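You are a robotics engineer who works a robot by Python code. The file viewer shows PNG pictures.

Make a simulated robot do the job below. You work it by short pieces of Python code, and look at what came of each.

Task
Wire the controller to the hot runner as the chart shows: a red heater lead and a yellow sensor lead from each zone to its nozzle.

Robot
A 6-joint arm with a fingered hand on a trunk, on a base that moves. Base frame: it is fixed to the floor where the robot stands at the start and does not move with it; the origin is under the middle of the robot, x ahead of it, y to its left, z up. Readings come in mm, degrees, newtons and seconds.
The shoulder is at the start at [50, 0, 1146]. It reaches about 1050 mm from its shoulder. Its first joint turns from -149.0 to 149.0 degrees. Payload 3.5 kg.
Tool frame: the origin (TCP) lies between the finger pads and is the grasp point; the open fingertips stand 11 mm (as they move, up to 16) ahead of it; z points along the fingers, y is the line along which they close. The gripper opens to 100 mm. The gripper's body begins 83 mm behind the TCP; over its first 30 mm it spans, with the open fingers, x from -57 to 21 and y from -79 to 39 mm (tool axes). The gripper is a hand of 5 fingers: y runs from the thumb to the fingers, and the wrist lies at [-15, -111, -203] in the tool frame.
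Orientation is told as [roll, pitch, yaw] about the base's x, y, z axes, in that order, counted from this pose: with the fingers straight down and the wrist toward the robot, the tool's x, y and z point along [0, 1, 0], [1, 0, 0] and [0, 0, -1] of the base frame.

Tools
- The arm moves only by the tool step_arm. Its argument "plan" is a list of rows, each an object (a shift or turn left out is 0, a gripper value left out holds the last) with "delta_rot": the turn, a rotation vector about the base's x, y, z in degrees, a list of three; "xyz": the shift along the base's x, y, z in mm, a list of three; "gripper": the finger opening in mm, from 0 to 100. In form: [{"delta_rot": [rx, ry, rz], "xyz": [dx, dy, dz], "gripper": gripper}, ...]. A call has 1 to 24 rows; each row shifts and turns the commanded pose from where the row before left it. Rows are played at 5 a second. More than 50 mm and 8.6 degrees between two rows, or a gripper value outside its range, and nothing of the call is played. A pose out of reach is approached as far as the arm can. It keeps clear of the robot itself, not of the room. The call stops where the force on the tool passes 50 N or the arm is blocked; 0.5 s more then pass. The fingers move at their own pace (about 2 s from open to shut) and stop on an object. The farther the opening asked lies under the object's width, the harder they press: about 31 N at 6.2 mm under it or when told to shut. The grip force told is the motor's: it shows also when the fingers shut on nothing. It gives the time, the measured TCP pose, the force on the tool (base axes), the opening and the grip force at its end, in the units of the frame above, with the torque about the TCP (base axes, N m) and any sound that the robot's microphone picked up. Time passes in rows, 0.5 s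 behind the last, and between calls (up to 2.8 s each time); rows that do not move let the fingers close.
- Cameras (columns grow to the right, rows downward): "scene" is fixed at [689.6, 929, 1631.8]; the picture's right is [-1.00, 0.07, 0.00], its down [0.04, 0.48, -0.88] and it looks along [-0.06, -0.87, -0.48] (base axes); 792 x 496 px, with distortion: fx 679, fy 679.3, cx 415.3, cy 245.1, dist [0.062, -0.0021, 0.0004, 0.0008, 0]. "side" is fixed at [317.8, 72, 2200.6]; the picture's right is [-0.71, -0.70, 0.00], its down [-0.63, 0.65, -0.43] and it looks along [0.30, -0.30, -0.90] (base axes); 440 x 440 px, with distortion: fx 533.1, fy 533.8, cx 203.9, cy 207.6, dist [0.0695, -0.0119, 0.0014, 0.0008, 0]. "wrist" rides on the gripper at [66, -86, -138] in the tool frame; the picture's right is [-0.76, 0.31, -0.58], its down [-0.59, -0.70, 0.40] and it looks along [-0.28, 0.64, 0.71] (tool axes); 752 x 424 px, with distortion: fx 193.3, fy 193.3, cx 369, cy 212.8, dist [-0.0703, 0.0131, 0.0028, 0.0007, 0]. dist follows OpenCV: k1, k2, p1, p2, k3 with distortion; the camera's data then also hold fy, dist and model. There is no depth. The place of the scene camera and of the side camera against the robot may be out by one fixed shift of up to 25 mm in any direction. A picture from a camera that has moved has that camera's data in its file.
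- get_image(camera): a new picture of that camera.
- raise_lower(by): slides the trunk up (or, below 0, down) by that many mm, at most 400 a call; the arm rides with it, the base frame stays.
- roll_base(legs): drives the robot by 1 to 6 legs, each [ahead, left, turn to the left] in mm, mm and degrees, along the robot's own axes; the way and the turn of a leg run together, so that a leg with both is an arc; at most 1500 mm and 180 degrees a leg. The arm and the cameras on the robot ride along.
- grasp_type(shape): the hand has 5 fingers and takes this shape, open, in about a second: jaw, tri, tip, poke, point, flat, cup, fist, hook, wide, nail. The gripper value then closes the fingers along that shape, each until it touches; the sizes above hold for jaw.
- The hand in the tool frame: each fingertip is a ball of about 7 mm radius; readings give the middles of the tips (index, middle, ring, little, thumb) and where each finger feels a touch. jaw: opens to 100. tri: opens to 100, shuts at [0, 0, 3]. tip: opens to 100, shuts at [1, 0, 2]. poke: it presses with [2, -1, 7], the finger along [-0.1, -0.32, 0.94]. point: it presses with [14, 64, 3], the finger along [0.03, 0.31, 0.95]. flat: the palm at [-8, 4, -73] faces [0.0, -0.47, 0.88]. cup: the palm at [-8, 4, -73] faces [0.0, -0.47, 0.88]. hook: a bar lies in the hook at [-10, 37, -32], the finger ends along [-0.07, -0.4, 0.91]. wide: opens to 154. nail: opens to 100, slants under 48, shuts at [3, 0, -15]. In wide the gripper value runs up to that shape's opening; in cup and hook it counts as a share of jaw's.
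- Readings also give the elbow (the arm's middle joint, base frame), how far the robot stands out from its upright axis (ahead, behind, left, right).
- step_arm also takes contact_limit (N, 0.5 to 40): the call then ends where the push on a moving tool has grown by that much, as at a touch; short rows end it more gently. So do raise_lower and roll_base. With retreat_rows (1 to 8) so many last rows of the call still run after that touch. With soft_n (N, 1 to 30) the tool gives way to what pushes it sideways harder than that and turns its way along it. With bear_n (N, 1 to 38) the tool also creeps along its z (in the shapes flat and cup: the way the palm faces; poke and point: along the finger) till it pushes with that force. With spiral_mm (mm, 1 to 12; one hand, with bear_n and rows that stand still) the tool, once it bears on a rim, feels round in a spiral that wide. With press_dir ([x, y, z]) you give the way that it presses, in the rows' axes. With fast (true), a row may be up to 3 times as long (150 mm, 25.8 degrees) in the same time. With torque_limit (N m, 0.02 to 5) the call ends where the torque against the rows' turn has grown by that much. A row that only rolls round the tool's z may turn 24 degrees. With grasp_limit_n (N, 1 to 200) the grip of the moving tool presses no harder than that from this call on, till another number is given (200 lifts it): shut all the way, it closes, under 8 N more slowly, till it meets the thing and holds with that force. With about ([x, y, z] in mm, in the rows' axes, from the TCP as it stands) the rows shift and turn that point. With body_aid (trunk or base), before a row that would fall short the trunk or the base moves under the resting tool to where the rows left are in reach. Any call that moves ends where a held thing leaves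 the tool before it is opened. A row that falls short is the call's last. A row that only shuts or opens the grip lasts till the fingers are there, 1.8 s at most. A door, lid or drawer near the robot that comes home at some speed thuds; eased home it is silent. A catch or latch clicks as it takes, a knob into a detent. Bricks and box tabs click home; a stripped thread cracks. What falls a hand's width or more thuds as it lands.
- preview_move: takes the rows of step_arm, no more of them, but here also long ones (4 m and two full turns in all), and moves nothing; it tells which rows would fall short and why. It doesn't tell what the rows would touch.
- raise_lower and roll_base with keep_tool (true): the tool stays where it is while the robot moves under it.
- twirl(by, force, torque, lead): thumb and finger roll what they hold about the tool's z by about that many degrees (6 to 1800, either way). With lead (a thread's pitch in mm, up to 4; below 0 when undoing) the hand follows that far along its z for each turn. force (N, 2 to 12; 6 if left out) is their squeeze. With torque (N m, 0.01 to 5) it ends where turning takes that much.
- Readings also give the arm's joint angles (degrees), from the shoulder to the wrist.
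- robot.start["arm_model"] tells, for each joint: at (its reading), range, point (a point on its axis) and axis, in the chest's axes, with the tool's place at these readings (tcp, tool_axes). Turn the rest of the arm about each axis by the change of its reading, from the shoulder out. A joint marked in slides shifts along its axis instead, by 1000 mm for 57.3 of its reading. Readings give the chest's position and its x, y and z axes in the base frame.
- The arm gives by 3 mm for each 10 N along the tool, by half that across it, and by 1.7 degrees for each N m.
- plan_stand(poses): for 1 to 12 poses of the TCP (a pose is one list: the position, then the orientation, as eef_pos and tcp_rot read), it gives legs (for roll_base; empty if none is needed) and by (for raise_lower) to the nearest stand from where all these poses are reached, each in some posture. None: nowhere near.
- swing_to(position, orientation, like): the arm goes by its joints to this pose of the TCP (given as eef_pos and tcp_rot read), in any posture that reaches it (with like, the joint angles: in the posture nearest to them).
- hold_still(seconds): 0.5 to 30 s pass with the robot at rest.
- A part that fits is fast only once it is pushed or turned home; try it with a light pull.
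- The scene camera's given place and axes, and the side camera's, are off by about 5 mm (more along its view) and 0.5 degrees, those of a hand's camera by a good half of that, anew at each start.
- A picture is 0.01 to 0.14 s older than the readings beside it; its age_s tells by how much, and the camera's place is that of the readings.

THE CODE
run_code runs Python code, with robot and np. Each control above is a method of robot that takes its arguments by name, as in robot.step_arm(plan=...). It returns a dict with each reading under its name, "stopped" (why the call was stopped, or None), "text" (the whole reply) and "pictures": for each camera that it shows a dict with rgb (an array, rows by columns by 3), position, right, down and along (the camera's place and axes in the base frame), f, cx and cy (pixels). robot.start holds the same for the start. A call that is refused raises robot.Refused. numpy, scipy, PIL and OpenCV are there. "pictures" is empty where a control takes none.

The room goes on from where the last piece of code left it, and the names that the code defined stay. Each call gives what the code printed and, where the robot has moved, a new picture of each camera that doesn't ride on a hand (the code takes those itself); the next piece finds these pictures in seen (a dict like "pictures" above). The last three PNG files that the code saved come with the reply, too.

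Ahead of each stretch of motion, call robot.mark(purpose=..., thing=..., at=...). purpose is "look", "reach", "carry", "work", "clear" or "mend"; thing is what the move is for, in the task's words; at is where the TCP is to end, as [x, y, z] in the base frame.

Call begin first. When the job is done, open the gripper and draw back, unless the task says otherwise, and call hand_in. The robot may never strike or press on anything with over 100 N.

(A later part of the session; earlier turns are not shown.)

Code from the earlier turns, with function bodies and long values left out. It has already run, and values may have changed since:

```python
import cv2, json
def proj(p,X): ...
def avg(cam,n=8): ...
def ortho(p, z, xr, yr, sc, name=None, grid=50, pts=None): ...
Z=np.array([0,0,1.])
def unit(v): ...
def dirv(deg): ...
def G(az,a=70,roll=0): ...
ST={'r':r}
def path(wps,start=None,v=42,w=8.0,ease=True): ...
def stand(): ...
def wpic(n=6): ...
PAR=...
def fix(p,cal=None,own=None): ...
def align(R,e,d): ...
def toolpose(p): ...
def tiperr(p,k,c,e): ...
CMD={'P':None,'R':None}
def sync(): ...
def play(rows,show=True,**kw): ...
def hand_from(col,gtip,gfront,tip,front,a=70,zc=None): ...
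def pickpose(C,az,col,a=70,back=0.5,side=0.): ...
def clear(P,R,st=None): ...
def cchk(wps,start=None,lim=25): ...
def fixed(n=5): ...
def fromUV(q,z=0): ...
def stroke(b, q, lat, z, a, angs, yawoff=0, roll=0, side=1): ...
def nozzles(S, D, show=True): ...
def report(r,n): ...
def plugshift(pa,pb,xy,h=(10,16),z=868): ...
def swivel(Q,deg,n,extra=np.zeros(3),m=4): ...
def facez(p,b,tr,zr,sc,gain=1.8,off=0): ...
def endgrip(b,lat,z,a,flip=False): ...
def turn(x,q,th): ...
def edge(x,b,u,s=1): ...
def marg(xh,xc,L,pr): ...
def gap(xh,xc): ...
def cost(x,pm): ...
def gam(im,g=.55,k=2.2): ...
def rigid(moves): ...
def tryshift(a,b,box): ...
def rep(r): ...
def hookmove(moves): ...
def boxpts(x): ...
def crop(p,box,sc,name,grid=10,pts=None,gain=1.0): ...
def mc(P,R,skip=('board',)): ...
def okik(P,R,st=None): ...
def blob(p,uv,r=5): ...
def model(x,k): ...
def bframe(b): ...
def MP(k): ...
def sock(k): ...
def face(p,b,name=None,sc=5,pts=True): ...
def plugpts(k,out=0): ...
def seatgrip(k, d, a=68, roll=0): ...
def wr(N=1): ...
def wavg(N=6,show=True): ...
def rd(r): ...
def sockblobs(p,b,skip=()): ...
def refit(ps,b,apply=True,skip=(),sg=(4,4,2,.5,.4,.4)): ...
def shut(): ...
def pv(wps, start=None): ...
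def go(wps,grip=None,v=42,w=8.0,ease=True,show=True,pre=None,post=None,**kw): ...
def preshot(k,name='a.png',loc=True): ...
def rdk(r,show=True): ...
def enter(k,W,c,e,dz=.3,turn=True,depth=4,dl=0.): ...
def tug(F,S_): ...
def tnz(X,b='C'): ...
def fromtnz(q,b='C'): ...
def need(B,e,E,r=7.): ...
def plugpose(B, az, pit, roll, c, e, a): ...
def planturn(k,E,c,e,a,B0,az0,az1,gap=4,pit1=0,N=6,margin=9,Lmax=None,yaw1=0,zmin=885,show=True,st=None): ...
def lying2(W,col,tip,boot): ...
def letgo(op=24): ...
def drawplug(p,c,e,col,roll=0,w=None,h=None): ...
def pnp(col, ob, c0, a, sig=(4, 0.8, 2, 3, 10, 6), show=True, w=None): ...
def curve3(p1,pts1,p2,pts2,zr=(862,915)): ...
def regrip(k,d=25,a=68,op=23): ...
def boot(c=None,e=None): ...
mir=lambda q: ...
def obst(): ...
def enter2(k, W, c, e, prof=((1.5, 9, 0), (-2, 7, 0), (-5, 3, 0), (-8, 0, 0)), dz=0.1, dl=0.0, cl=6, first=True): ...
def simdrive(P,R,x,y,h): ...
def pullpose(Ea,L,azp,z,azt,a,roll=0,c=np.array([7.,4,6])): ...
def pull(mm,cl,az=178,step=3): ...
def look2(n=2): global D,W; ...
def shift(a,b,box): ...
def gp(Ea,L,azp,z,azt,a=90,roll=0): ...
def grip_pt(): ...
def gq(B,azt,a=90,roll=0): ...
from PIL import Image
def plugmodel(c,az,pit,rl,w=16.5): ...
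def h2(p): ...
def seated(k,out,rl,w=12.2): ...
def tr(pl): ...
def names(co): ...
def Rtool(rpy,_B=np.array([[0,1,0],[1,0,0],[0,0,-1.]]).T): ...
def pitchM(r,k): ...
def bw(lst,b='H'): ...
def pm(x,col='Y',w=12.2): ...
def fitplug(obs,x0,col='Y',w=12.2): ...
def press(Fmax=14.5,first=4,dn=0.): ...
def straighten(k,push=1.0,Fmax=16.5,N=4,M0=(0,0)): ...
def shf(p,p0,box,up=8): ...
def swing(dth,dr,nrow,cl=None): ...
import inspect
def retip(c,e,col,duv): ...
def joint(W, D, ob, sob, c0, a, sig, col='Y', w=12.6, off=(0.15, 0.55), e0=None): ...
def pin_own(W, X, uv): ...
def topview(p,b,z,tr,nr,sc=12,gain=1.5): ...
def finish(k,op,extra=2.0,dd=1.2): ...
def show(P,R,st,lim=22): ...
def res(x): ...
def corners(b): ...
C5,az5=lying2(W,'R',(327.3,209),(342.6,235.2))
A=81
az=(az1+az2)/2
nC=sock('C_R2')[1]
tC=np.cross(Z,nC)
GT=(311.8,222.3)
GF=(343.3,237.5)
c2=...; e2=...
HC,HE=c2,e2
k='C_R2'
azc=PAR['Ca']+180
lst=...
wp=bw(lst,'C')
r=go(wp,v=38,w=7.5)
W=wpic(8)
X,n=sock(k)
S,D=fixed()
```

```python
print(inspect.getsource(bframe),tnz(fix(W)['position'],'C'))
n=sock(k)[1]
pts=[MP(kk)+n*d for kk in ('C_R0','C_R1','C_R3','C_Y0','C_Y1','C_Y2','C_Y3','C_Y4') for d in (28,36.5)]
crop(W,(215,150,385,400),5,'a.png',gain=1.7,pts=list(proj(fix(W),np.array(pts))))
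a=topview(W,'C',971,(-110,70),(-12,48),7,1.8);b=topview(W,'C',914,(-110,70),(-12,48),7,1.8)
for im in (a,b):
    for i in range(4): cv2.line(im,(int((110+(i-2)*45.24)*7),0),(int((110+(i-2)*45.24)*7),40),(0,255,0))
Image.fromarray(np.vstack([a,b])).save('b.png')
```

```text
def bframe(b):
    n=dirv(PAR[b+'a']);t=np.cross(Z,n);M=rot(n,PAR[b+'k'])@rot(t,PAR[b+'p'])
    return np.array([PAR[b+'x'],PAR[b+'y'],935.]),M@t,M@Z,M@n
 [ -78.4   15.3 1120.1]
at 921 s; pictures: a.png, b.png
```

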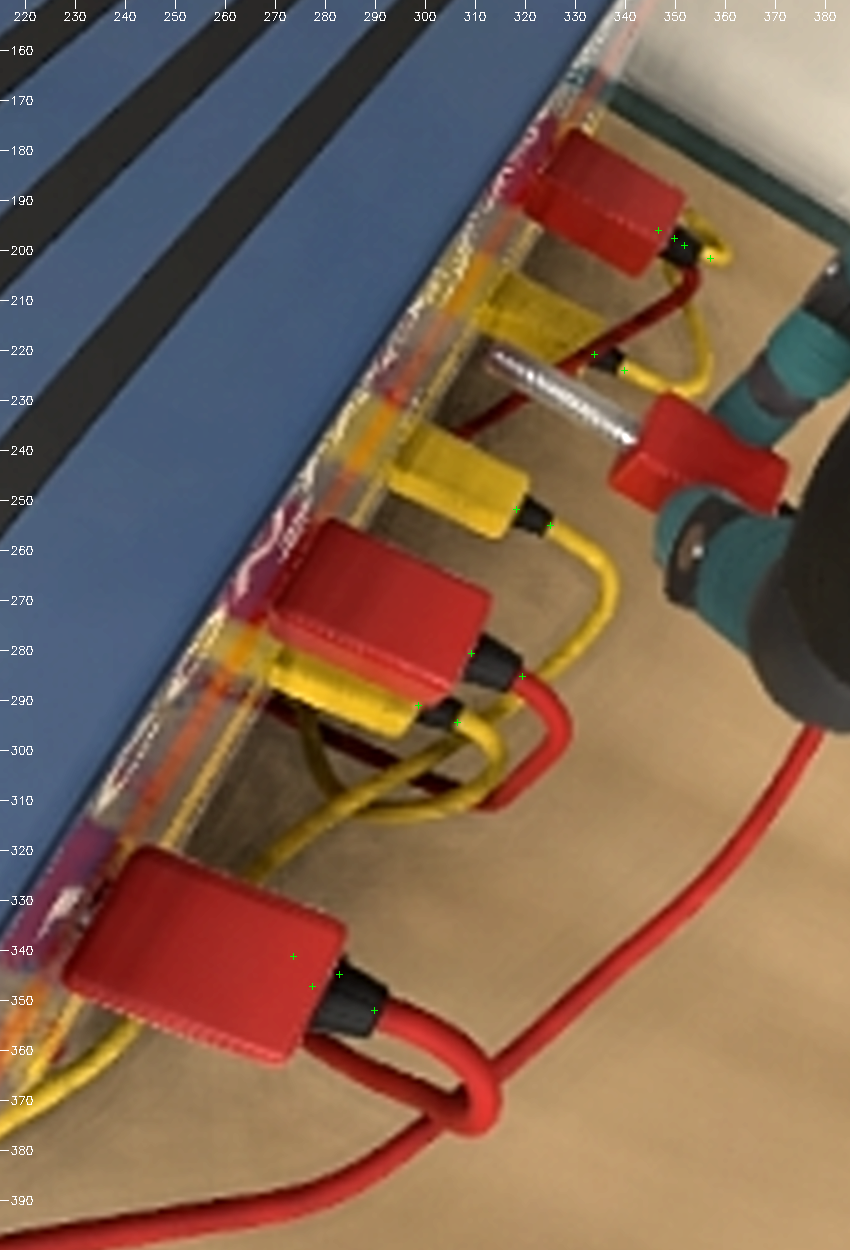

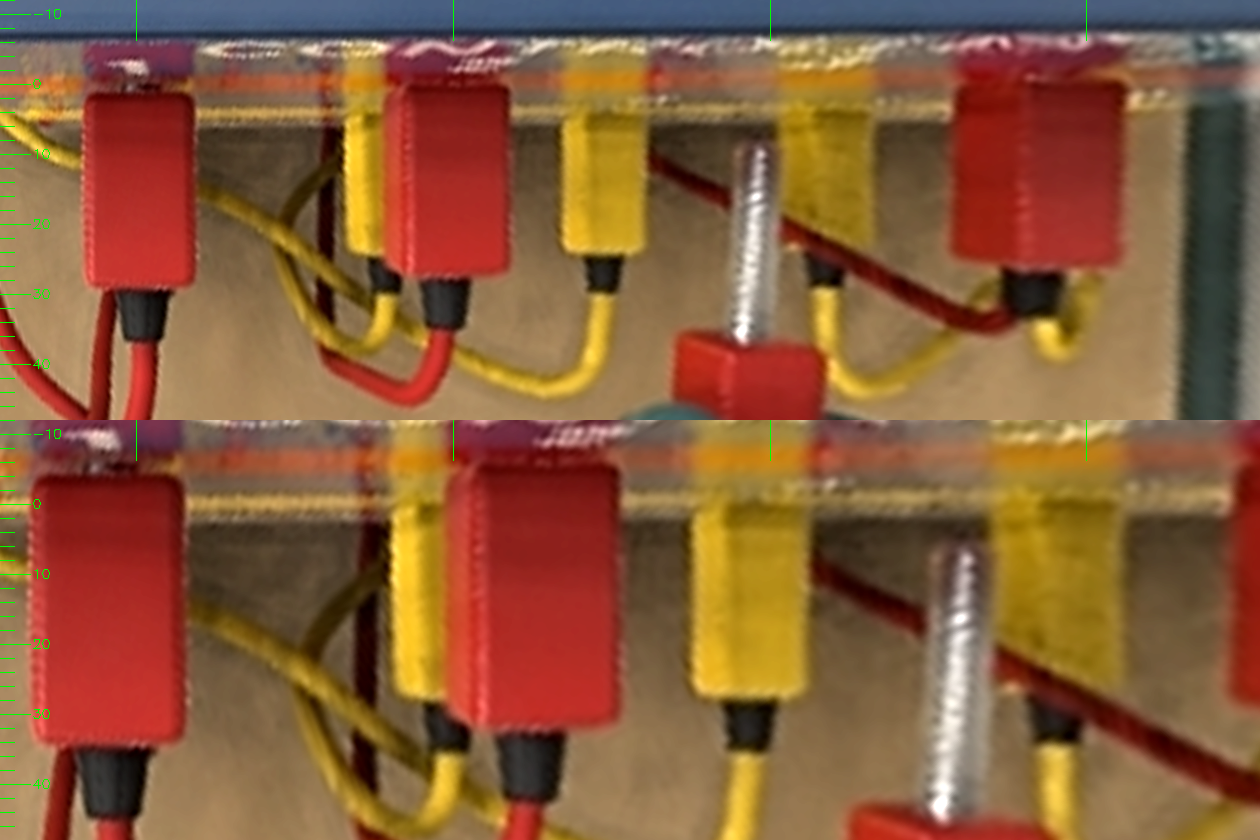

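```python
D=avg('side',14);D['cam']='side';P,R=toolpose(W)
pts=[P+R@(HC+HE*s) for s in (44,14,0)]+[MP(kk)+n*s for kk in ('C_R1','C_R3') for s in (28,36.5)]+[MP(k)]
crop(D,(155,130,200,175),22,'b.png',gain=1.4,grid=5,pts=list(proj(fix(D),np.array(pts))));print(proj(fix(D),np.array(pts)).round(1))
crop(W,(300,210,378,260),15,'a.png',gain=1.7,grid=5)
```

```text
[[170.5 156.9]
 [179.5 151. ]
 [183.7 148.3]
 [186.7 164.3]
 [189.2 162.7]
 [166.7 141.8]
 [169.3 140.2]
 [168.2 158.4]]
at 921 s; pictures: b.png, a.png
```

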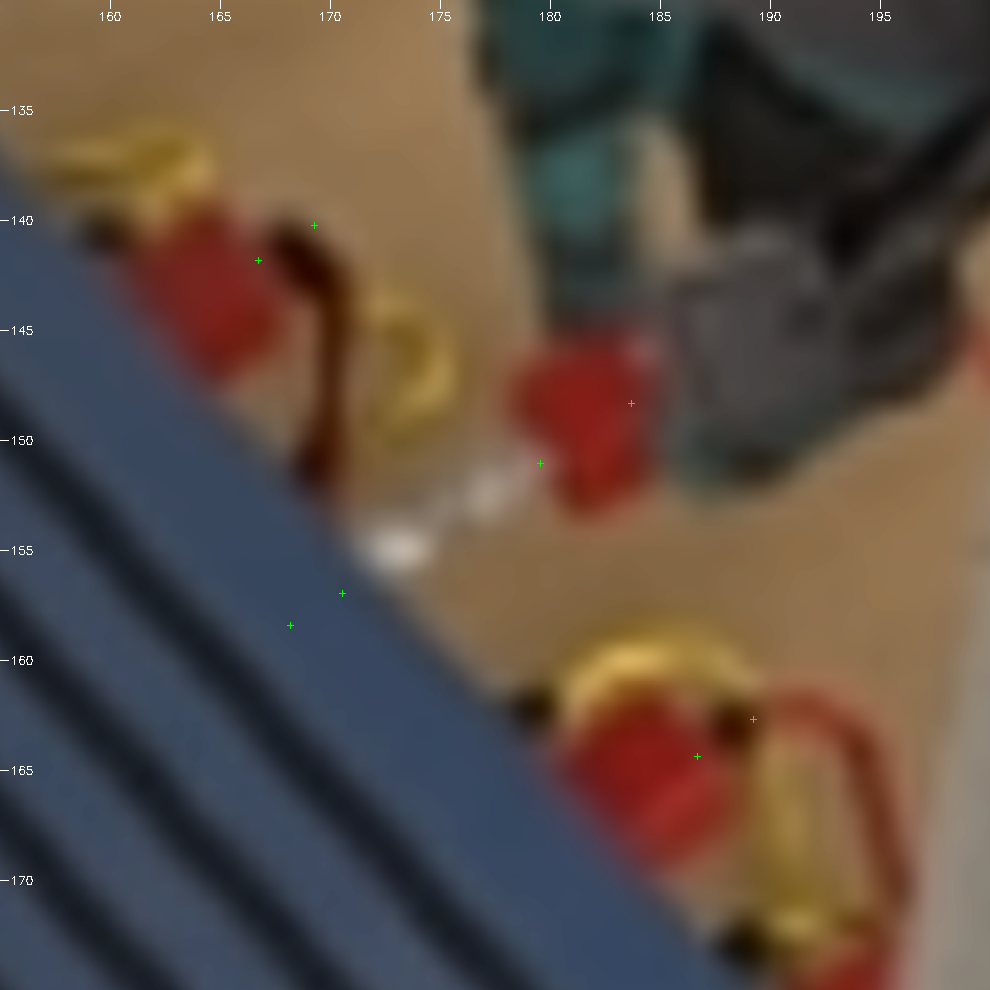

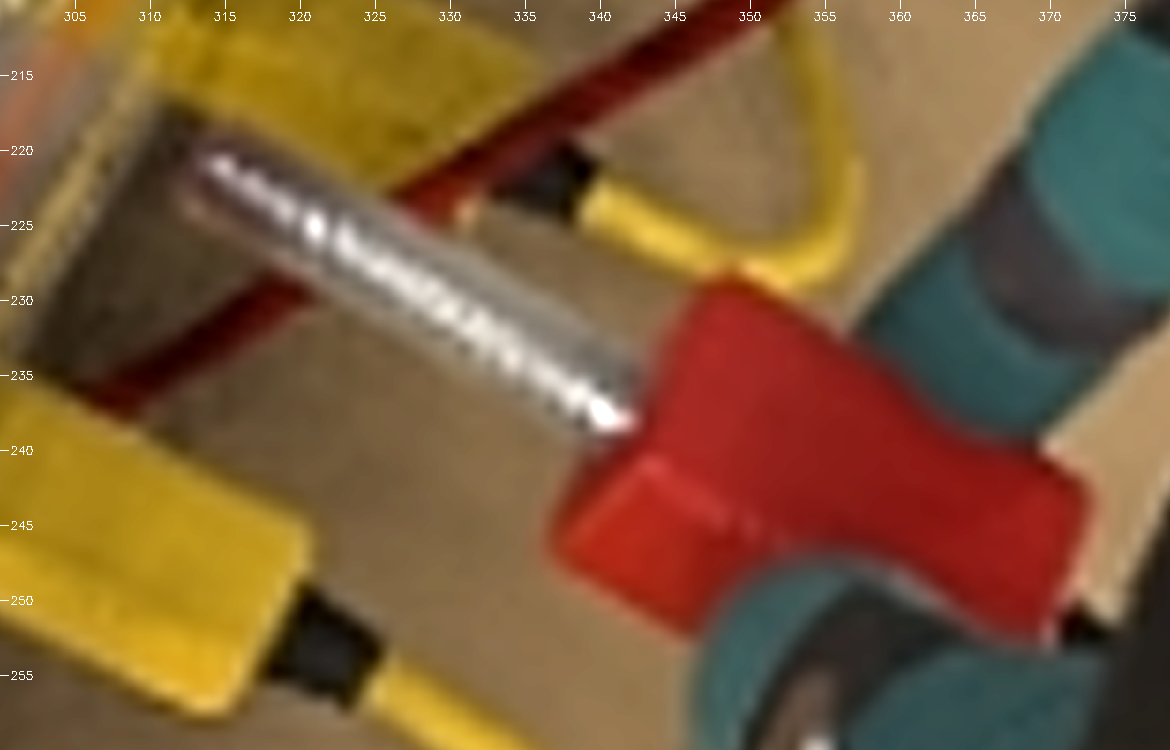

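```python
ob={0:(348.3,227),2:(342.5,240),3:(336.2,246),4:(373.3,242),8:(312.2,220.7),9:(343,237)}
c3,e3=joint(W,D,ob,[(173,155),(177,152.4)],np.array([2.3,3.6,6.0]),A,(4,.8,1.2,4,5,8),col='R',w=16,off=(.2,-.2),e0=np.array([0,0,0,-2,0,3.]));tiperr(W,k,c3,e3)
c4,e4=retip(HC,HE,'R',np.array([312.2,220.7])-np.array(GT));tiperr(W,k,c4,e4)
HC=(c3+c4)/2;HE=unit(e3+e4)
P,R=toolpose(W);Rn=align(R,HE,-n);Pf=MP(k)-n*36-Rn@(HC+HE*44)
print(show(Pf,Rn,stand(),14),np.degrees(np.arcsin(-Rn[2,2])))
```

```text
fwd,lat,up,yaw,pitch,roll [ 0.4  0.4 -0.6 -2.   1.3  2.6] res [ 0.3 -0.8 -0.3  0.8 -0.9  2.3  1.5 -1.1  0.5 -0.6 -1.4  0.1 -0.4 -0.1]
C_R2 tip: right 0.78 up 1.19 gap 7.37 | axis right 0.8 up 2.1 deg
tip shift up,lat,fwd [1.7 0.6 0.3]
C_R2 tip: right 0.64 up 1.47 gap 7.49 | axis right 0.9 up 2.0 deg
({'C': (1, 'pip'), 'C_R1': (4, 'thumb')}, array([681., -68., -46.])) 81.28432701543507
at 921 s; pictures: none, as the robot has not moved
```

```python
Wpre=W;Spre=S
ok=enter(k,W,HC,HE,dz=-.1,dl=-.4,depth=8.5)
W2=wpic();crop(W2,(298,205,388,270),12,'a.png',gain=1.7,grid=5);print(ok,pitchM(ST['r'],k))
```

```text
C_R2 tip: right 0.71 up 1.33 gap 7.43 | axis right 0.9 up 2.0 deg
depth 7.8 axial -0.3 side 0.4 up 0.1 yaw@pin -0.020 tips [1.6, 14.3, 3.5] [1.4, -10.0, 2.1] [] 
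True (np.float64(-0.047), np.float64(-0.016))
at 923 s; pictures: scene, side, a.png
```

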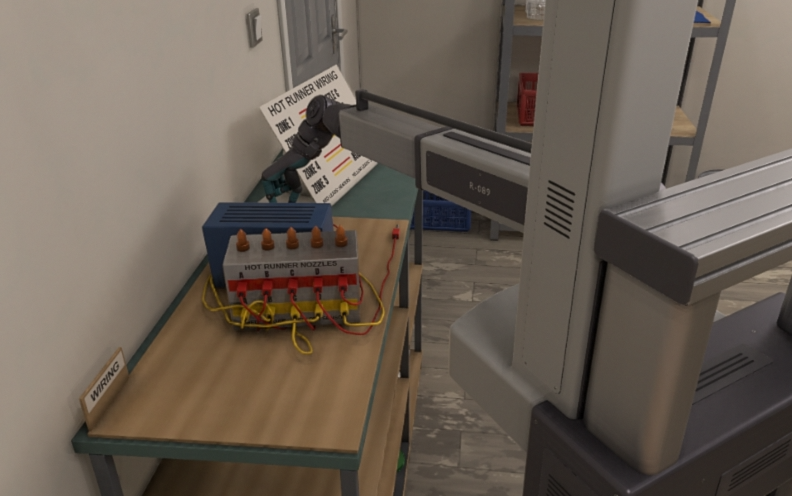

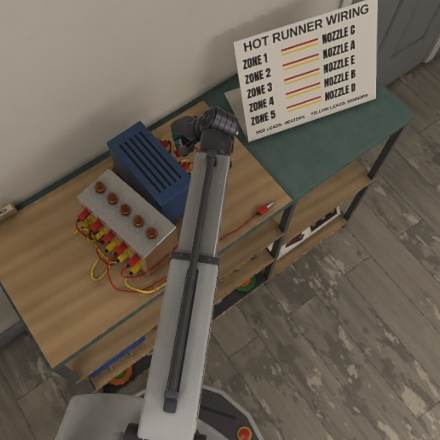

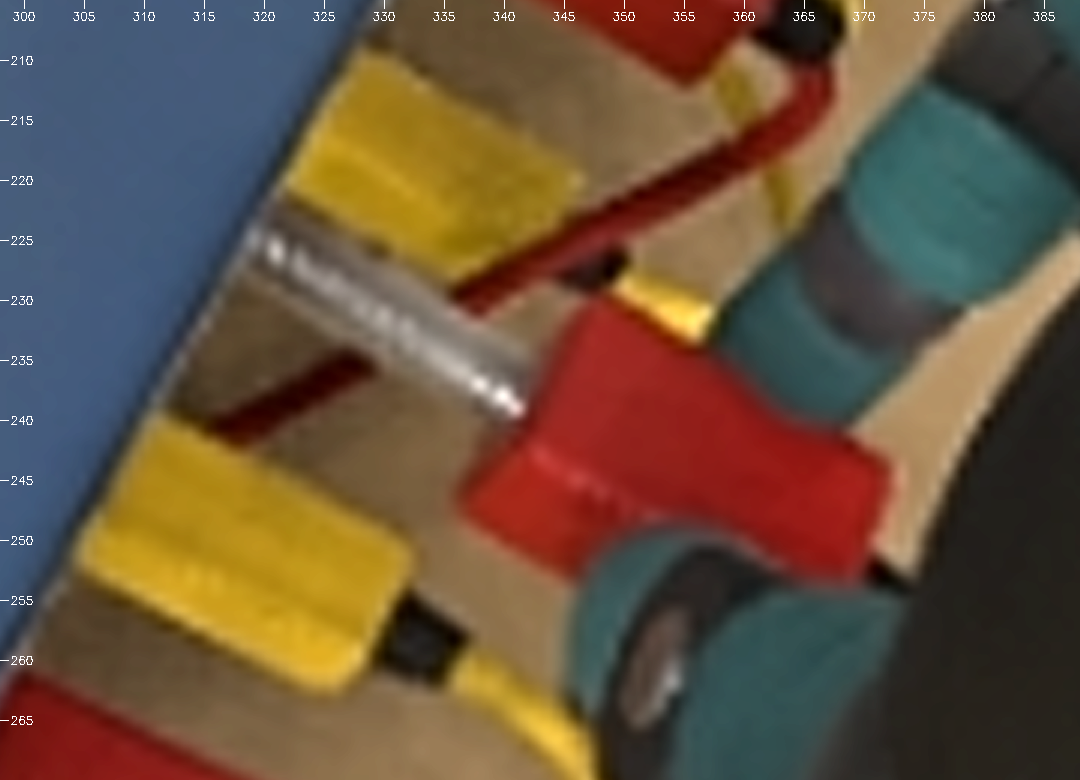

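```python
I=ST['ins'];n,y=I['n'],I['y']
r=play([{'xyz':(-n*4+Z*.4-y*.3).tolist()}]*2,show=False,contact_limit=8);rdk(r);print(pitchM(r,k))
ok,F,S_=press(Fmax=12.)
if not ok: ok,F,S_=straighten(k,push=.8,N=4,Fmax=14.5)
print(ok,ST['r']['grasp_force'],ST['r'].get('touch'))
W2=wpic();crop(W2,(298,205,388,270),12,'a.png',gain=1.7,grid=5)
S,D=fixed();print(shf(S,Spre,(200,198,260,232)),shf(S,Spre,(280,198,335,226)))
```

```text
depth 13.5 axial 7.1 side 2.9 up 0.8 yaw@pin -0.032 tips [1.6, 14.3, 3.5] [-0.6, -9.6, 2.2] [] 
(np.float64(0.01), np.float64(0.026))
depth 32.5 axial 13.3 side 6.3 up -0.2 yaw@pin 0.039 tips [0.4, 18.9, 4.4] [-1.7, -5.4, -0.2] [] 
depth 33.6 axial 9.1 side 3.3 up 1.7 yaw@pin -0.072 tips [0.4, 18.9, 4.4] [-1.7, -5.4, -0.2] ['heard: snap'] 
    (np.float64(0.025), np.float64(-0.037))
True 30.4 [[0.8, 15.3, 2.3], None, None, None, [-0.8, -1.0, 0.4]]
[0.05, 0.1, 1.0] [0.01, 0.17, 0.99]
at 926 s; pictures: scene, side, a.png
```

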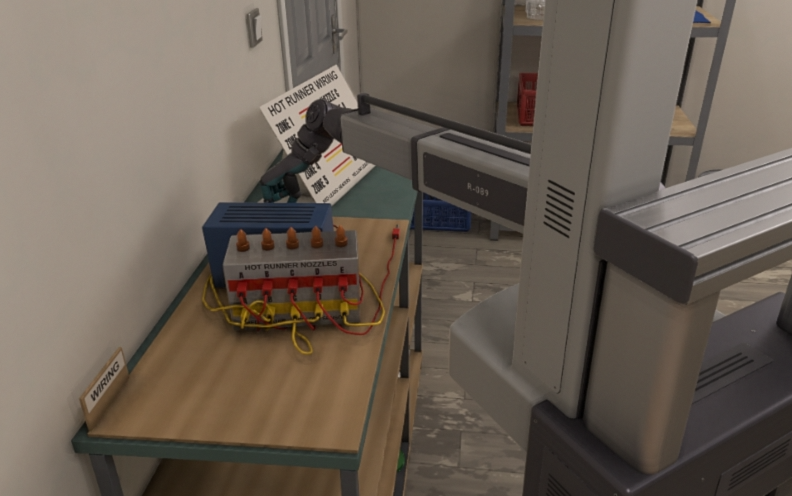

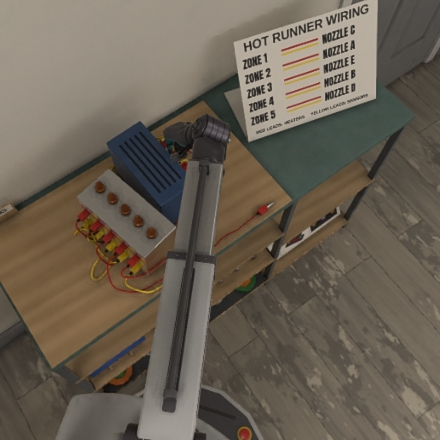

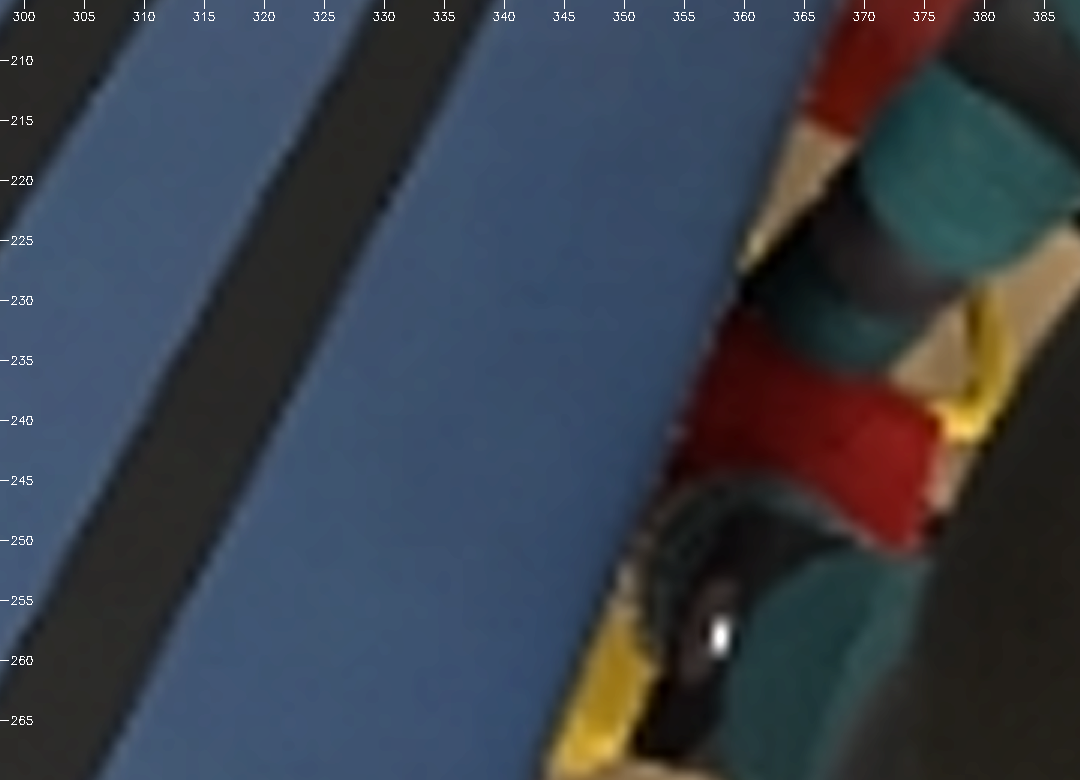

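```python
print(finish(k,26,extra=2.6,dd=2.2),ST['r']['force'])
kb='C_R0';Pn,Rn=seatgrip(kb,21.5,68,0);Pn=Pn-Rn[:,1]*2.0-nC*.7
P0,R0=CMD['P'].copy(),CMD['R'].copy()
wp=[(P0+nC*16+Z*27,G(azc,76,3)),(Pn+nC*20+Z*32+tC*35,Rn),(Pn+nC*8+Z*18,Rn),(Pn,Rn)]
cchk(wp)
rows,Ps,Rs=path(wp,(P0,R0),24,8)
for p_,r_ in zip(Ps,Rs): print(tnz(p_,'C').round(),{j:(round(v[0]),v[1]) for j,v in clear(p_,r_).items() if v[0]<14})
```

```text
depth 34.6 axial 11.9 side 5.2 up 2.7 yaw@pin -0.060 tips [0.4, 18.9, 4.4] [-1.7, -5.4, -0.2] [] 
depth 32.7 axial -2.8 side -1.1 up 0.1 yaw@pin 0.010 tips [1.2, 17.4, 4.4] [-0.3, -6.5, 0.1] [] 
True [0.2, -1.2, -0.3]
rows 5 ok min [ -9.4  85.2 664.3  30.3 -81.6 -52.4] max [  0.1  88.9 708.4  42.3 -68.2 -46.9]
clearance {'C': (6, 'pip', 0), 'C_R1': (2, 'thumb', 0), 'C_R3': (17, 'pip', 0), 'C_R2': (16, 'thumb', 0), 'loopR2': (22, 'pip', 5), 'loopR1': (25, 'pip', 0), 'C_R0': (10, 'thumb', 5), 'loopR3': (22, 'thumb', 5)}
[ -6.  17. 969.] {'C': (6, 'pip'), 'C_R1': (2, 'thumb')}
[ -5.  26. 984.] {}
[ -8.  34. 996.] {}
[-31.  38. 998.] {}
[-58.  42. 999.] {}
[-84.  37. 992.] {}
[-92.  27. 978.] {}
[-92.  22. 967.] {'C_R0': (10, 'thumb'), 'C_R1': (10, 'pip')}
at 929 s; pictures: scene, side
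```

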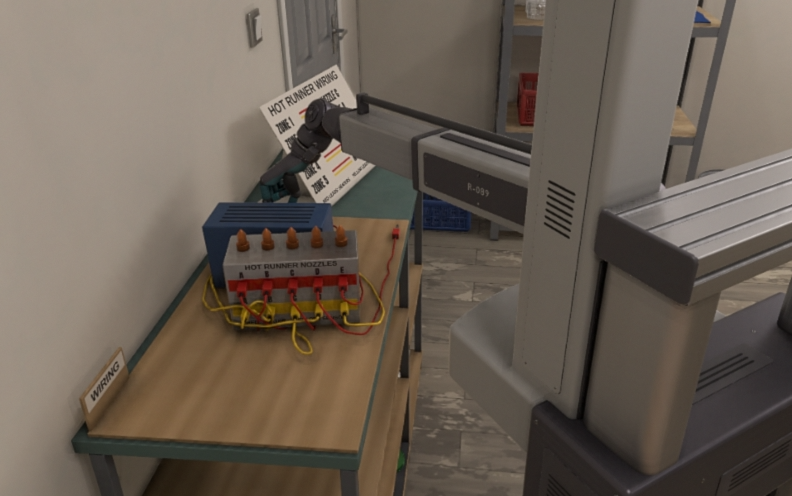

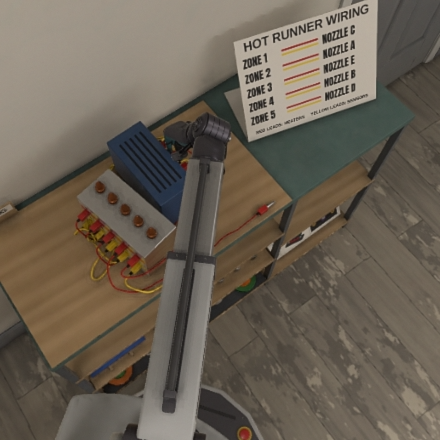

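```python
r=go([(P0+nC*9+Z*16,G(azc,79,3)),(P0+nC*23+Z*29-tC*4,G(azc,76,2))],v=24,ease=False)
W=wpic(8);print(tnz(fix(W)['position'],'C'))
a=topview(W,'C',971,(-110,110),(-12,48),6,1.8);b=topview(W,'C',914,(-110,110),(-12,48),6,1.8)
Image.fromarray(np.vstack([a,b])).save('b.png')
```

```text
t 929.6 pos [869.9, -432.1, 998.1] rpy [14.2, 2.1, -7.7] F [-0.6, 0.6, 0.1] w 28.1 0.1 q [-6.4, 89.2, 0.0, 13.3, 35.2, -75.7, -47.9]  
    joints allow a turn about the tool's z of: [150.0, -20.0] | stops so far: 1, the hardest at 51 N
[ -88.9   15.6 1149.4]
at 930 s; pictures: scene, side, b.png
```

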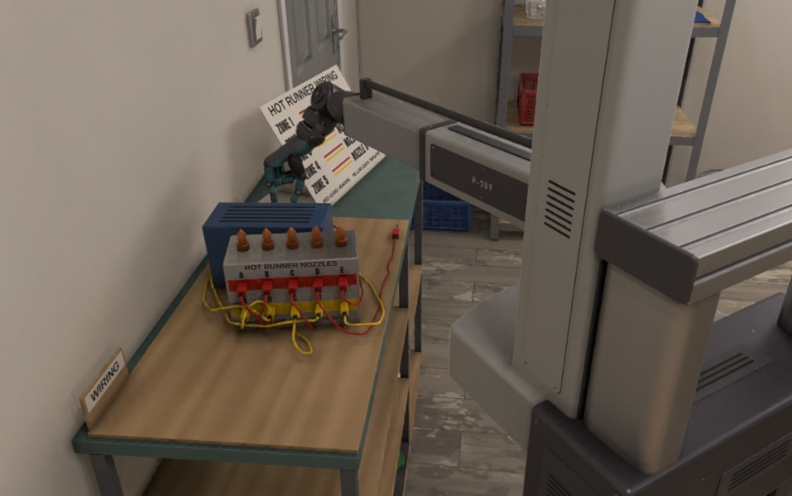

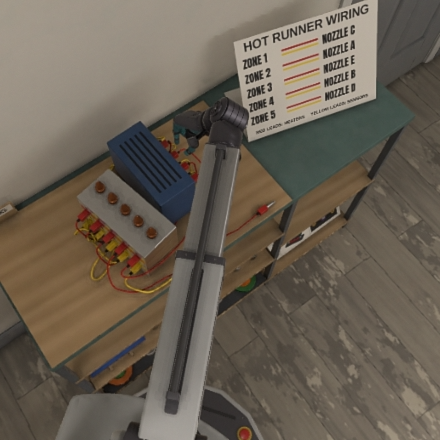

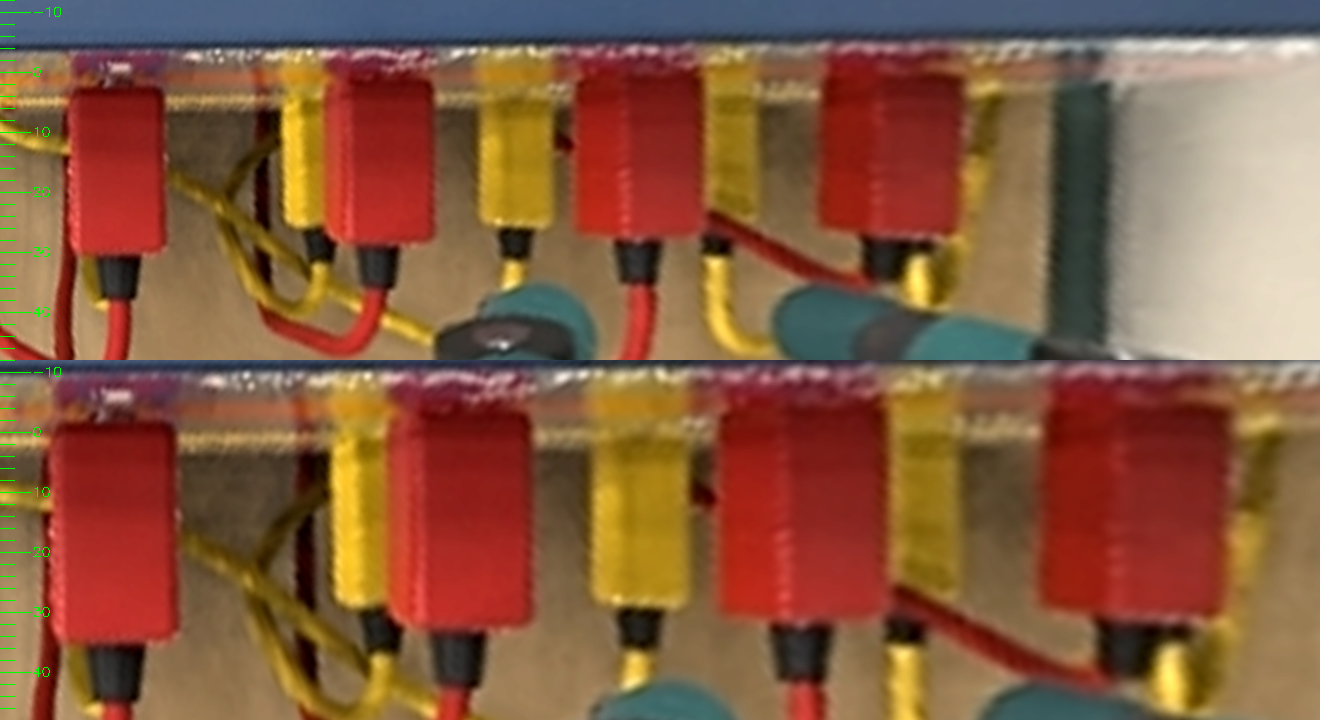

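```python
wp=[(Pn+nC*19+Z*30+tC*30,Rn),(Pn+nC*7+Z*17,Rn),(Pn,Rn)];assert cchk(wp,lim=14)
robot.mark(purpose='reach',thing='red heater plug of zone 1, standing 2 mm out',at=Pn.tolist())
r=go(wp,v=26,grip=25)
robot.mark(purpose='work',thing='red heater plug of zone 1, pressed home',at=(Pn-nC*4).tolist())
Wb=shut();n=sock(kb)[1];y=np.cross(Z,n)*np.sign(np.cross(Z,n)@Rn[:,1])
ST['ins']=dict(k=kb,P0=CMD['P'].copy(),gap=-28,n=n,PL=30,y=y,side=0.)
print(ST['r']['force'],pitchM(ST['r'],kb))
r=play([{'xyz':(-n*2.5-y*.9).tolist()}]*3+[{}],show=False);F,S_,_,_=rdk(r);print(pitchM(r,kb))
W=wpic();o1=crop(Wb,(320,205,400,275),9,None,gain=1.6);o2=crop(W,(320,205,400,275),9,None,gain=1.6);Image.fromarray(np.hstack([o1,o2])).save('a.png')
```

```text
rows 4 ok min [ -6.5  85.2 664.2  35.1 -81.4 -52.4] max [  0.   89.2 711.4  42.3 -75.4 -48. ]
clearance {'C_R0': (10, 'thumb', 4), 'C_R1': (10, 'pip', 4)}
t 931.4 pos [791.9, -402.3, 966.8] rpy [22.2, 0.0, -7.8] F [0.1, -0.3, -0.3] w 24.5 0.0 q [-0.2, 85.3, 0.0, 10.6, 42.4, -80.4, -52.2]  
    joints allow a turn about the tool's z of: [150.0, -10.0] | stops so far: 1, the hardest at 51 N
t 933.1 pos [790.9, -403.3, 966.6] rpy [22.2, 0.0, -7.8] F [-2.8, 0.3, 0.8] w 12.7 30.9 q [-0.1, 85.3, 0.0, 10.6, 42.4, -80.4, -52.3]  
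    mean force: [-0.63, -0.09, 0.1] | touch: [[1.1, 11.7, 2.8], -, -, -, [0.7, -5.6, 2.2]] | joints allow a turn about the tool's z of: [150.0, -10.0] | stops so far: 1, the hardest at 51 N
[[1.2, 15.2, 3.4], [-7.7, -14.6, -38.7], [-22.9, -17.9, -48.2], [-31.1, -18.0, -56.7], [0.4, -9.4, 2.2]]
[-2.8, 0.3, 0.8] (np.float64(-0.006), np.float64(-0.05))
depth 30.1 axial 9.5 side 2.1 up -0.5 yaw@pin -0.093 tips [1.2, 15.2, 3.4] [-0.9, -8.9, 1.1] [] 
(np.float64(0.005), np.float64(-0.069))
at 934 s; pictures: scene, side, a.png
```

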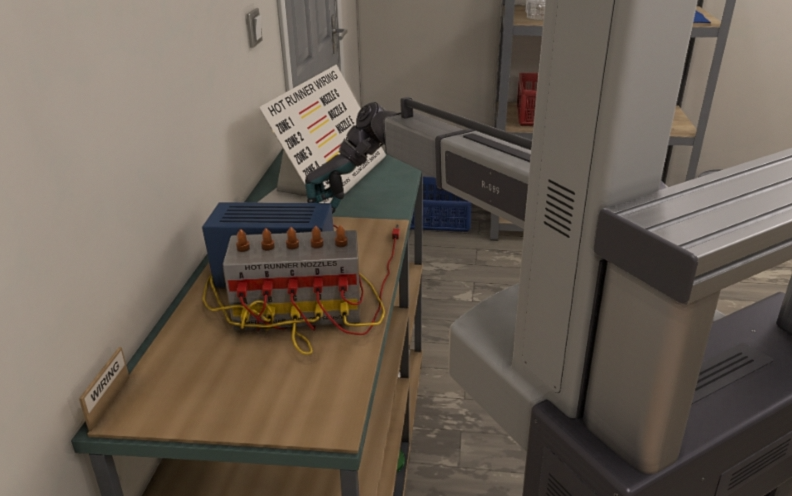

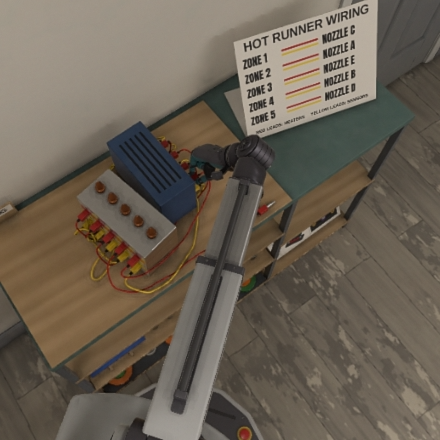

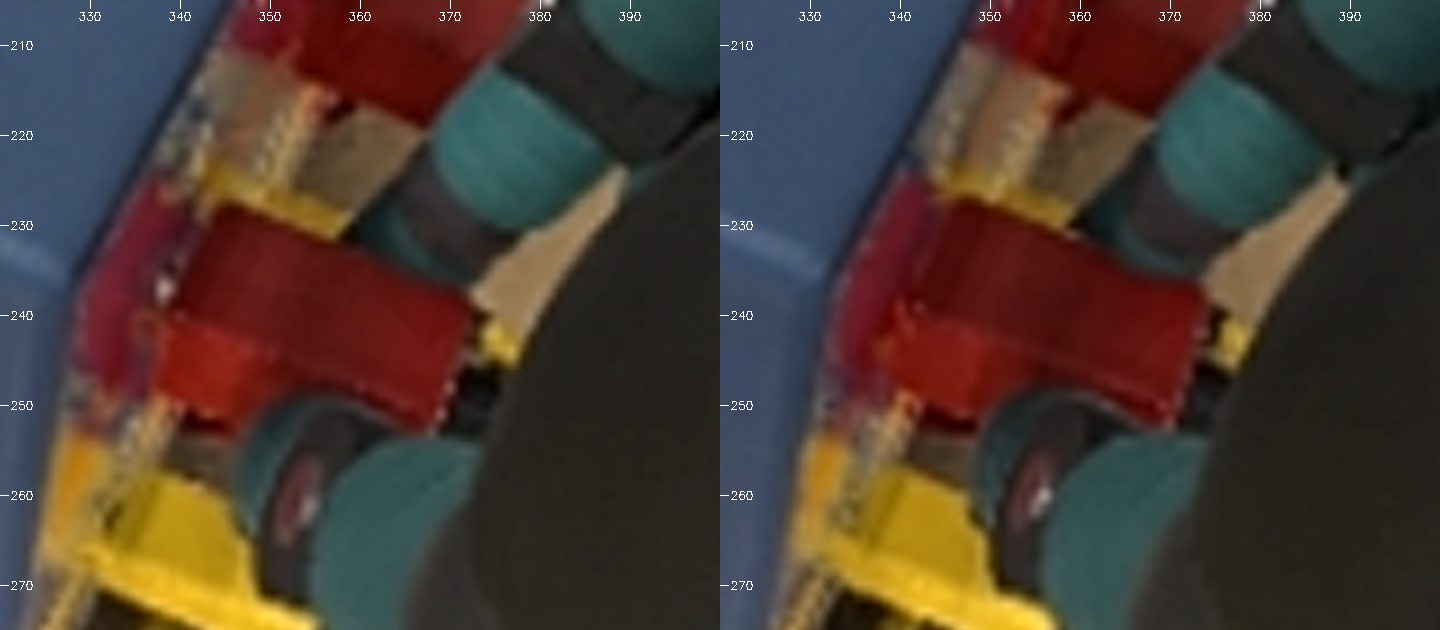

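```python
r=play([{'xyz':(-n*2.6-y*1.4).tolist()},{}],show=False);F,S_,_,_=rdk(r);print(pitchM(r,kb))
robot.mark(purpose='clear',thing='red heater plug of zone 1',at=(Pn+nC*20+Z*30).tolist())
r=play([{'xyz':(n*6.5+y*3.6).tolist(),'gripper':26},{}]);sync()
W=wpic();o1=crop(Wb,(320,205,400,275),9,None,gain=1.6);o2=crop(W,(320,205,400,275),9,None,gain=1.6);Image.fromarray(np.hstack([o1,o2])).save('a.png')
S,D=fixed();print(shf(S,Spre,(200,198,260,232)),shf(S,Spre,(280,206,335,226)))
crop(S,(280,210,430,370),7,'b.png',gain=1.4);crop(D,(80,170,290,320),6,'c.png',gain=1.3)
```

```text
depth 32.6 axial 12.6 side 3.9 up 1.0 yaw@pin -0.073 tips [0.4, 16.1, 3.1] [-0.5, -8.0, 1.3] [] 
(np.float64(-0.052), np.float64(-0.044))
t 935.6 pos [790.0, -399.7, 967.0] rpy [22.3, 0.1, -7.8] F [-1.6, 0.1, 0.0] w 16.9 0.2 q [-0.3, 85.3, 0.0, 10.5, 42.4, -80.3, -52.1]  
    touch: [-, -, -, -, [-0.6, -4.8, 2.0]] | joints allow a turn about the tool's z of: [150.0, -10.0] | stops so far: 1, the hardest at 51 N
[0.09, 0.1, 1.0] [0.01, 0.2, 0.87]
at 936 s; pictures: scene, side, a.png, b.png, c.png
```

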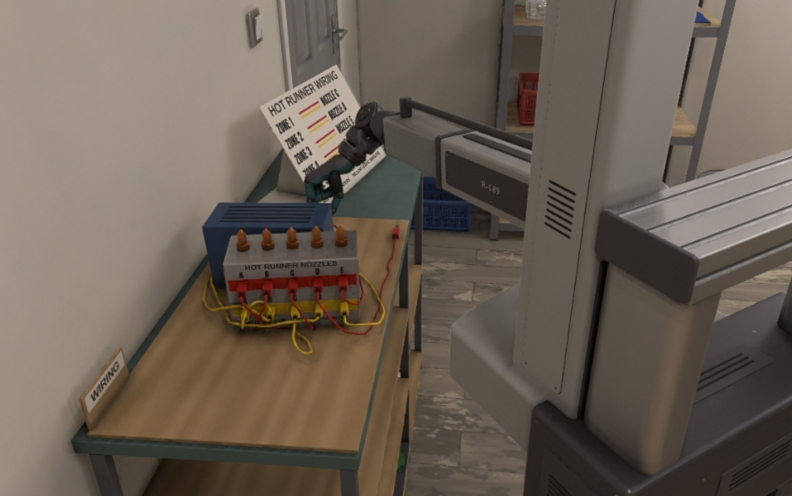

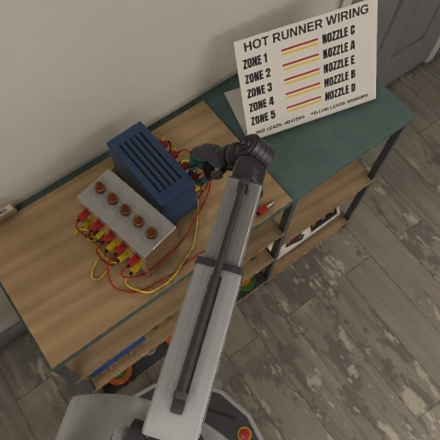

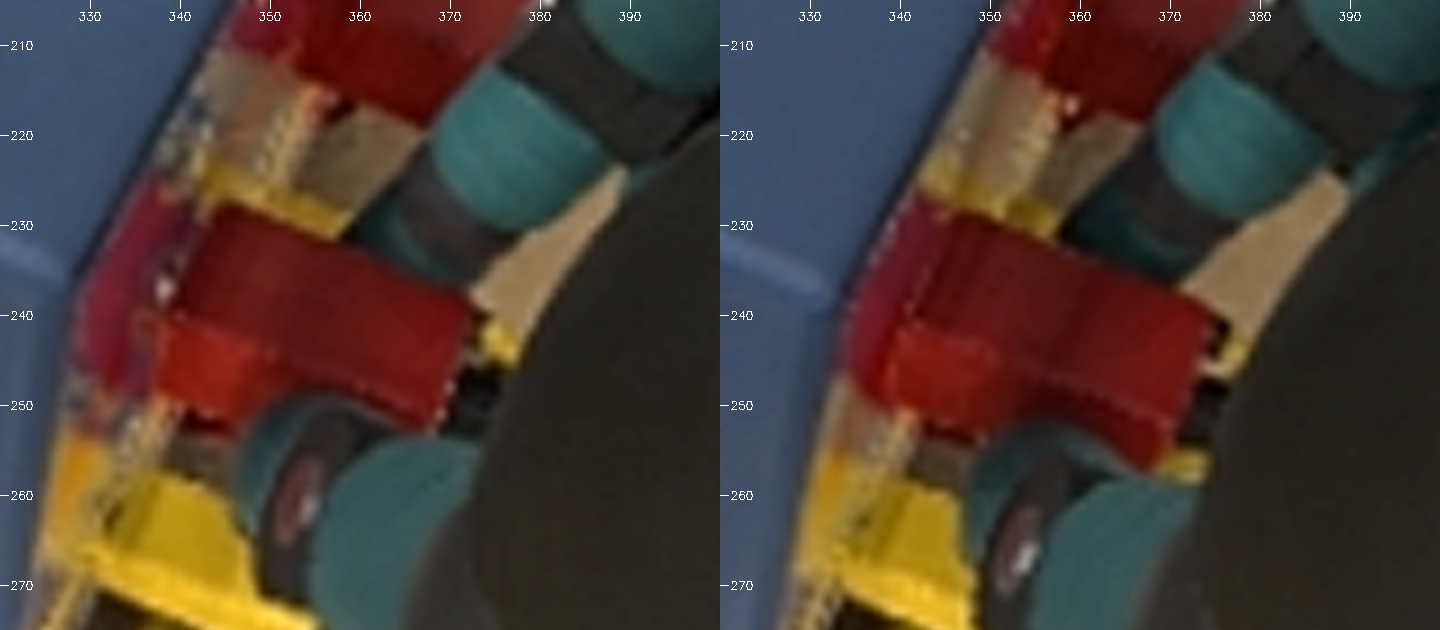

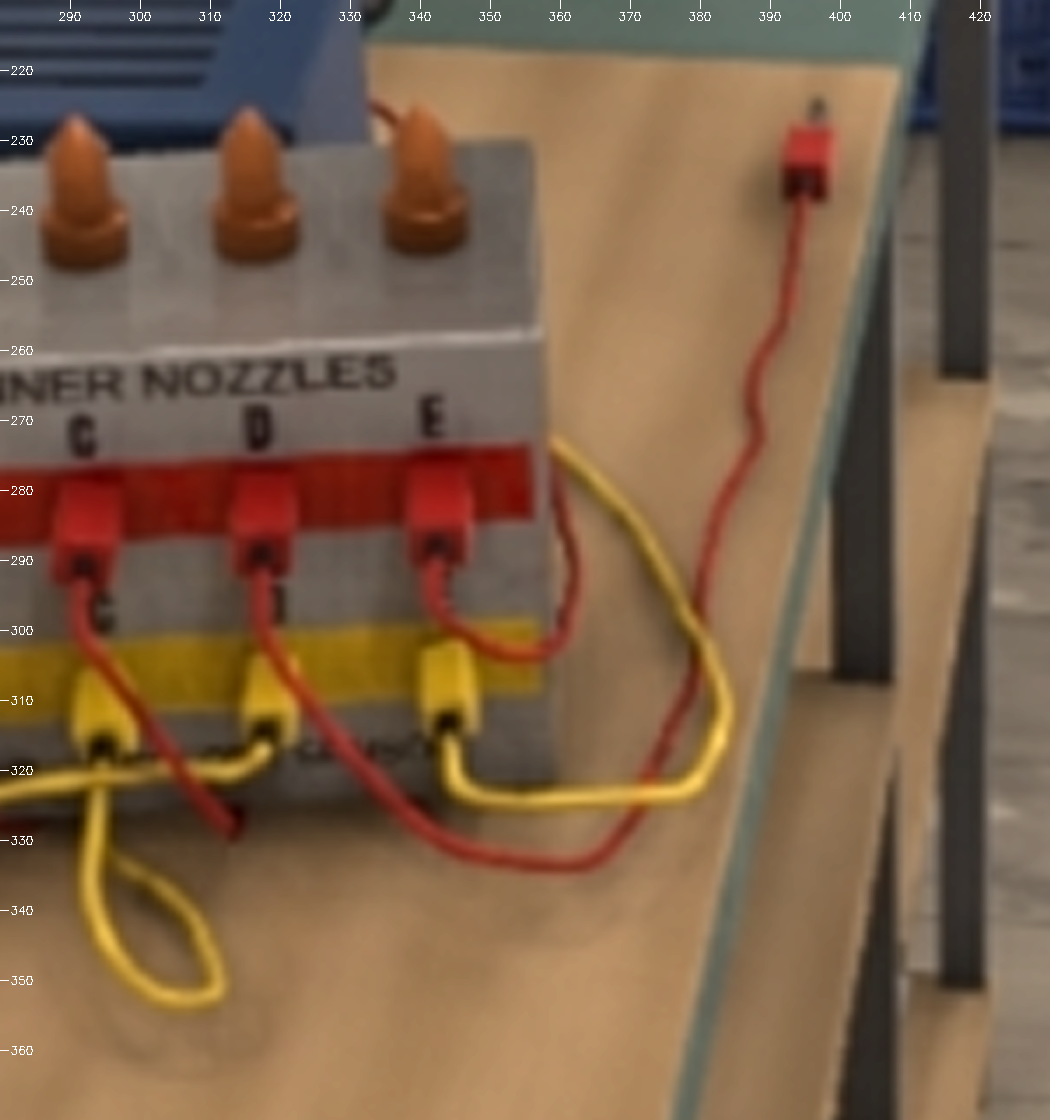

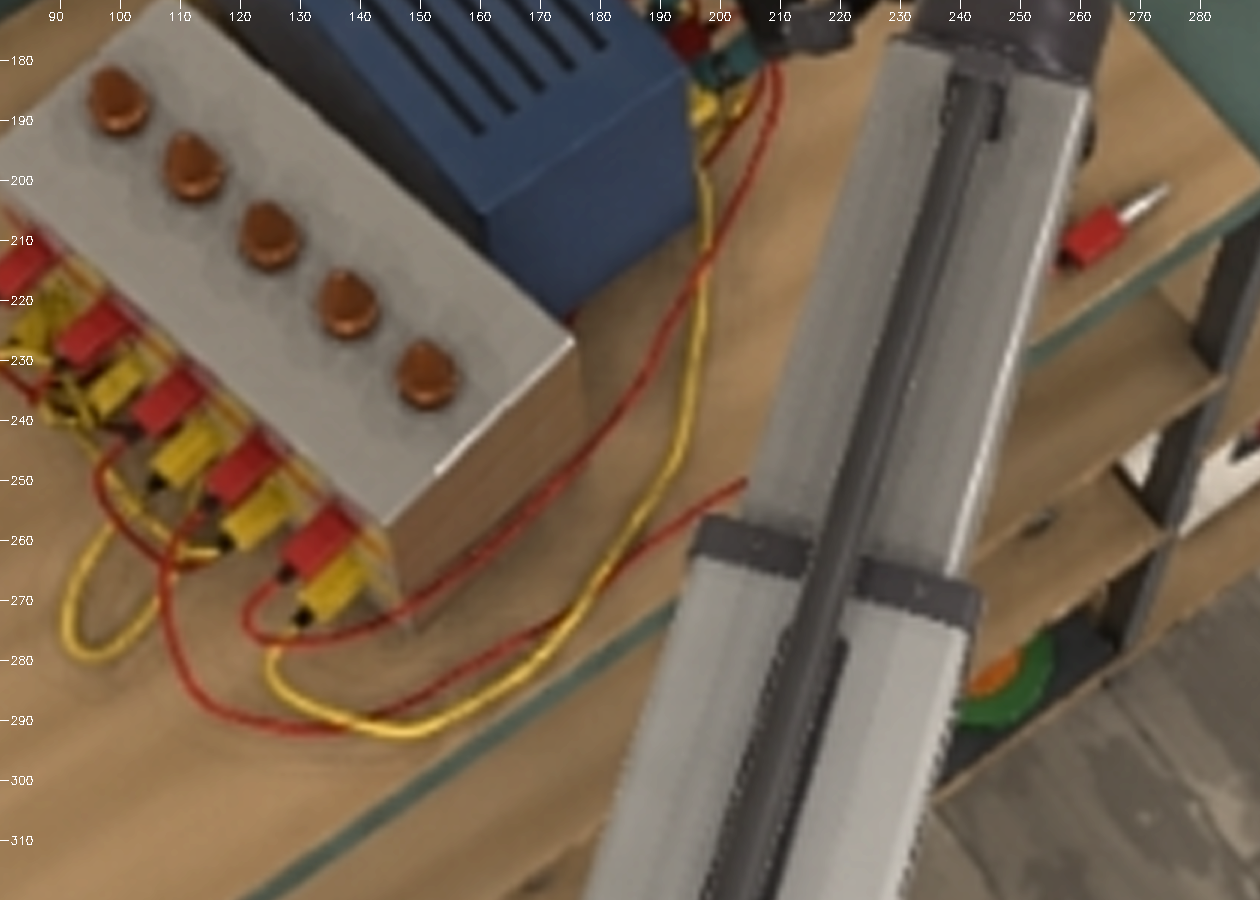

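```python
A=70;P0,R0=CMD['P'].copy(),CMD['R'].copy()
Ph,Rh=pickpose(C5,az5,'R',A,back=3.5);Ph[2]=896
wp=[(P0+nC*14+Z*28,R0),((745,-465,1005),G(35,A)),((690,-490,985),G(-25,A)),((640,-495,935),G(-78,A)),(Ph,Rh)]
assert cchk(wp,lim=35)
robot.mark(purpose='reach',thing='red heater plug of nozzle D, controller end',at=Ph.tolist())
r=go(wp,pre=[{'gripper':27}])
W=wpic();crop(W,(280,195,390,280),11,'a.png',gain=1.4,grid=5)
```

```text
rows 25 ok min [ -9.3  79.7 549.2 -41.8 -96.1 -52.1] max [  2.3  88.8 677.5  42.4 -46.7 144.3]
clearance {'C': (12, 'thumb', 0), 'C_R0': (11, 'thumb', 0), 'C_R1': (10, 'pip', 0), 'loopR3': (24, 'thumb', 0), 'loopR2': (21, 'pip', 0)}
t 938.7 pos [712.2, -484.6, 995.4] rpy [20.1, -0.1, -92.2] F [-0.2, -0.3, 0.4] w 26.6 0.0 q [-2.0, 87.7, 0.0, 4.1, -6.7, -46.6, 41.5]  
    joints allow a turn about the tool's z of: [130.0, -180.0] | stops so far: 1, the hardest at 51 N
t 941.7 pos [628.7, -494.8, 894.1] rpy [20.0, 0.1, 170.3] F [-0.9, 0.5, -0.1] w 26.6 0.1 q [-8.4, 79.6, 0.0, 11.4, -38.1, -95.9, 144.3]  
    joints allow a turn about the tool's z of: [30.0, -120.0] | stops so far: 1, the hardest at 51 N
at 942 s; pictures: scene, side, a.png
```

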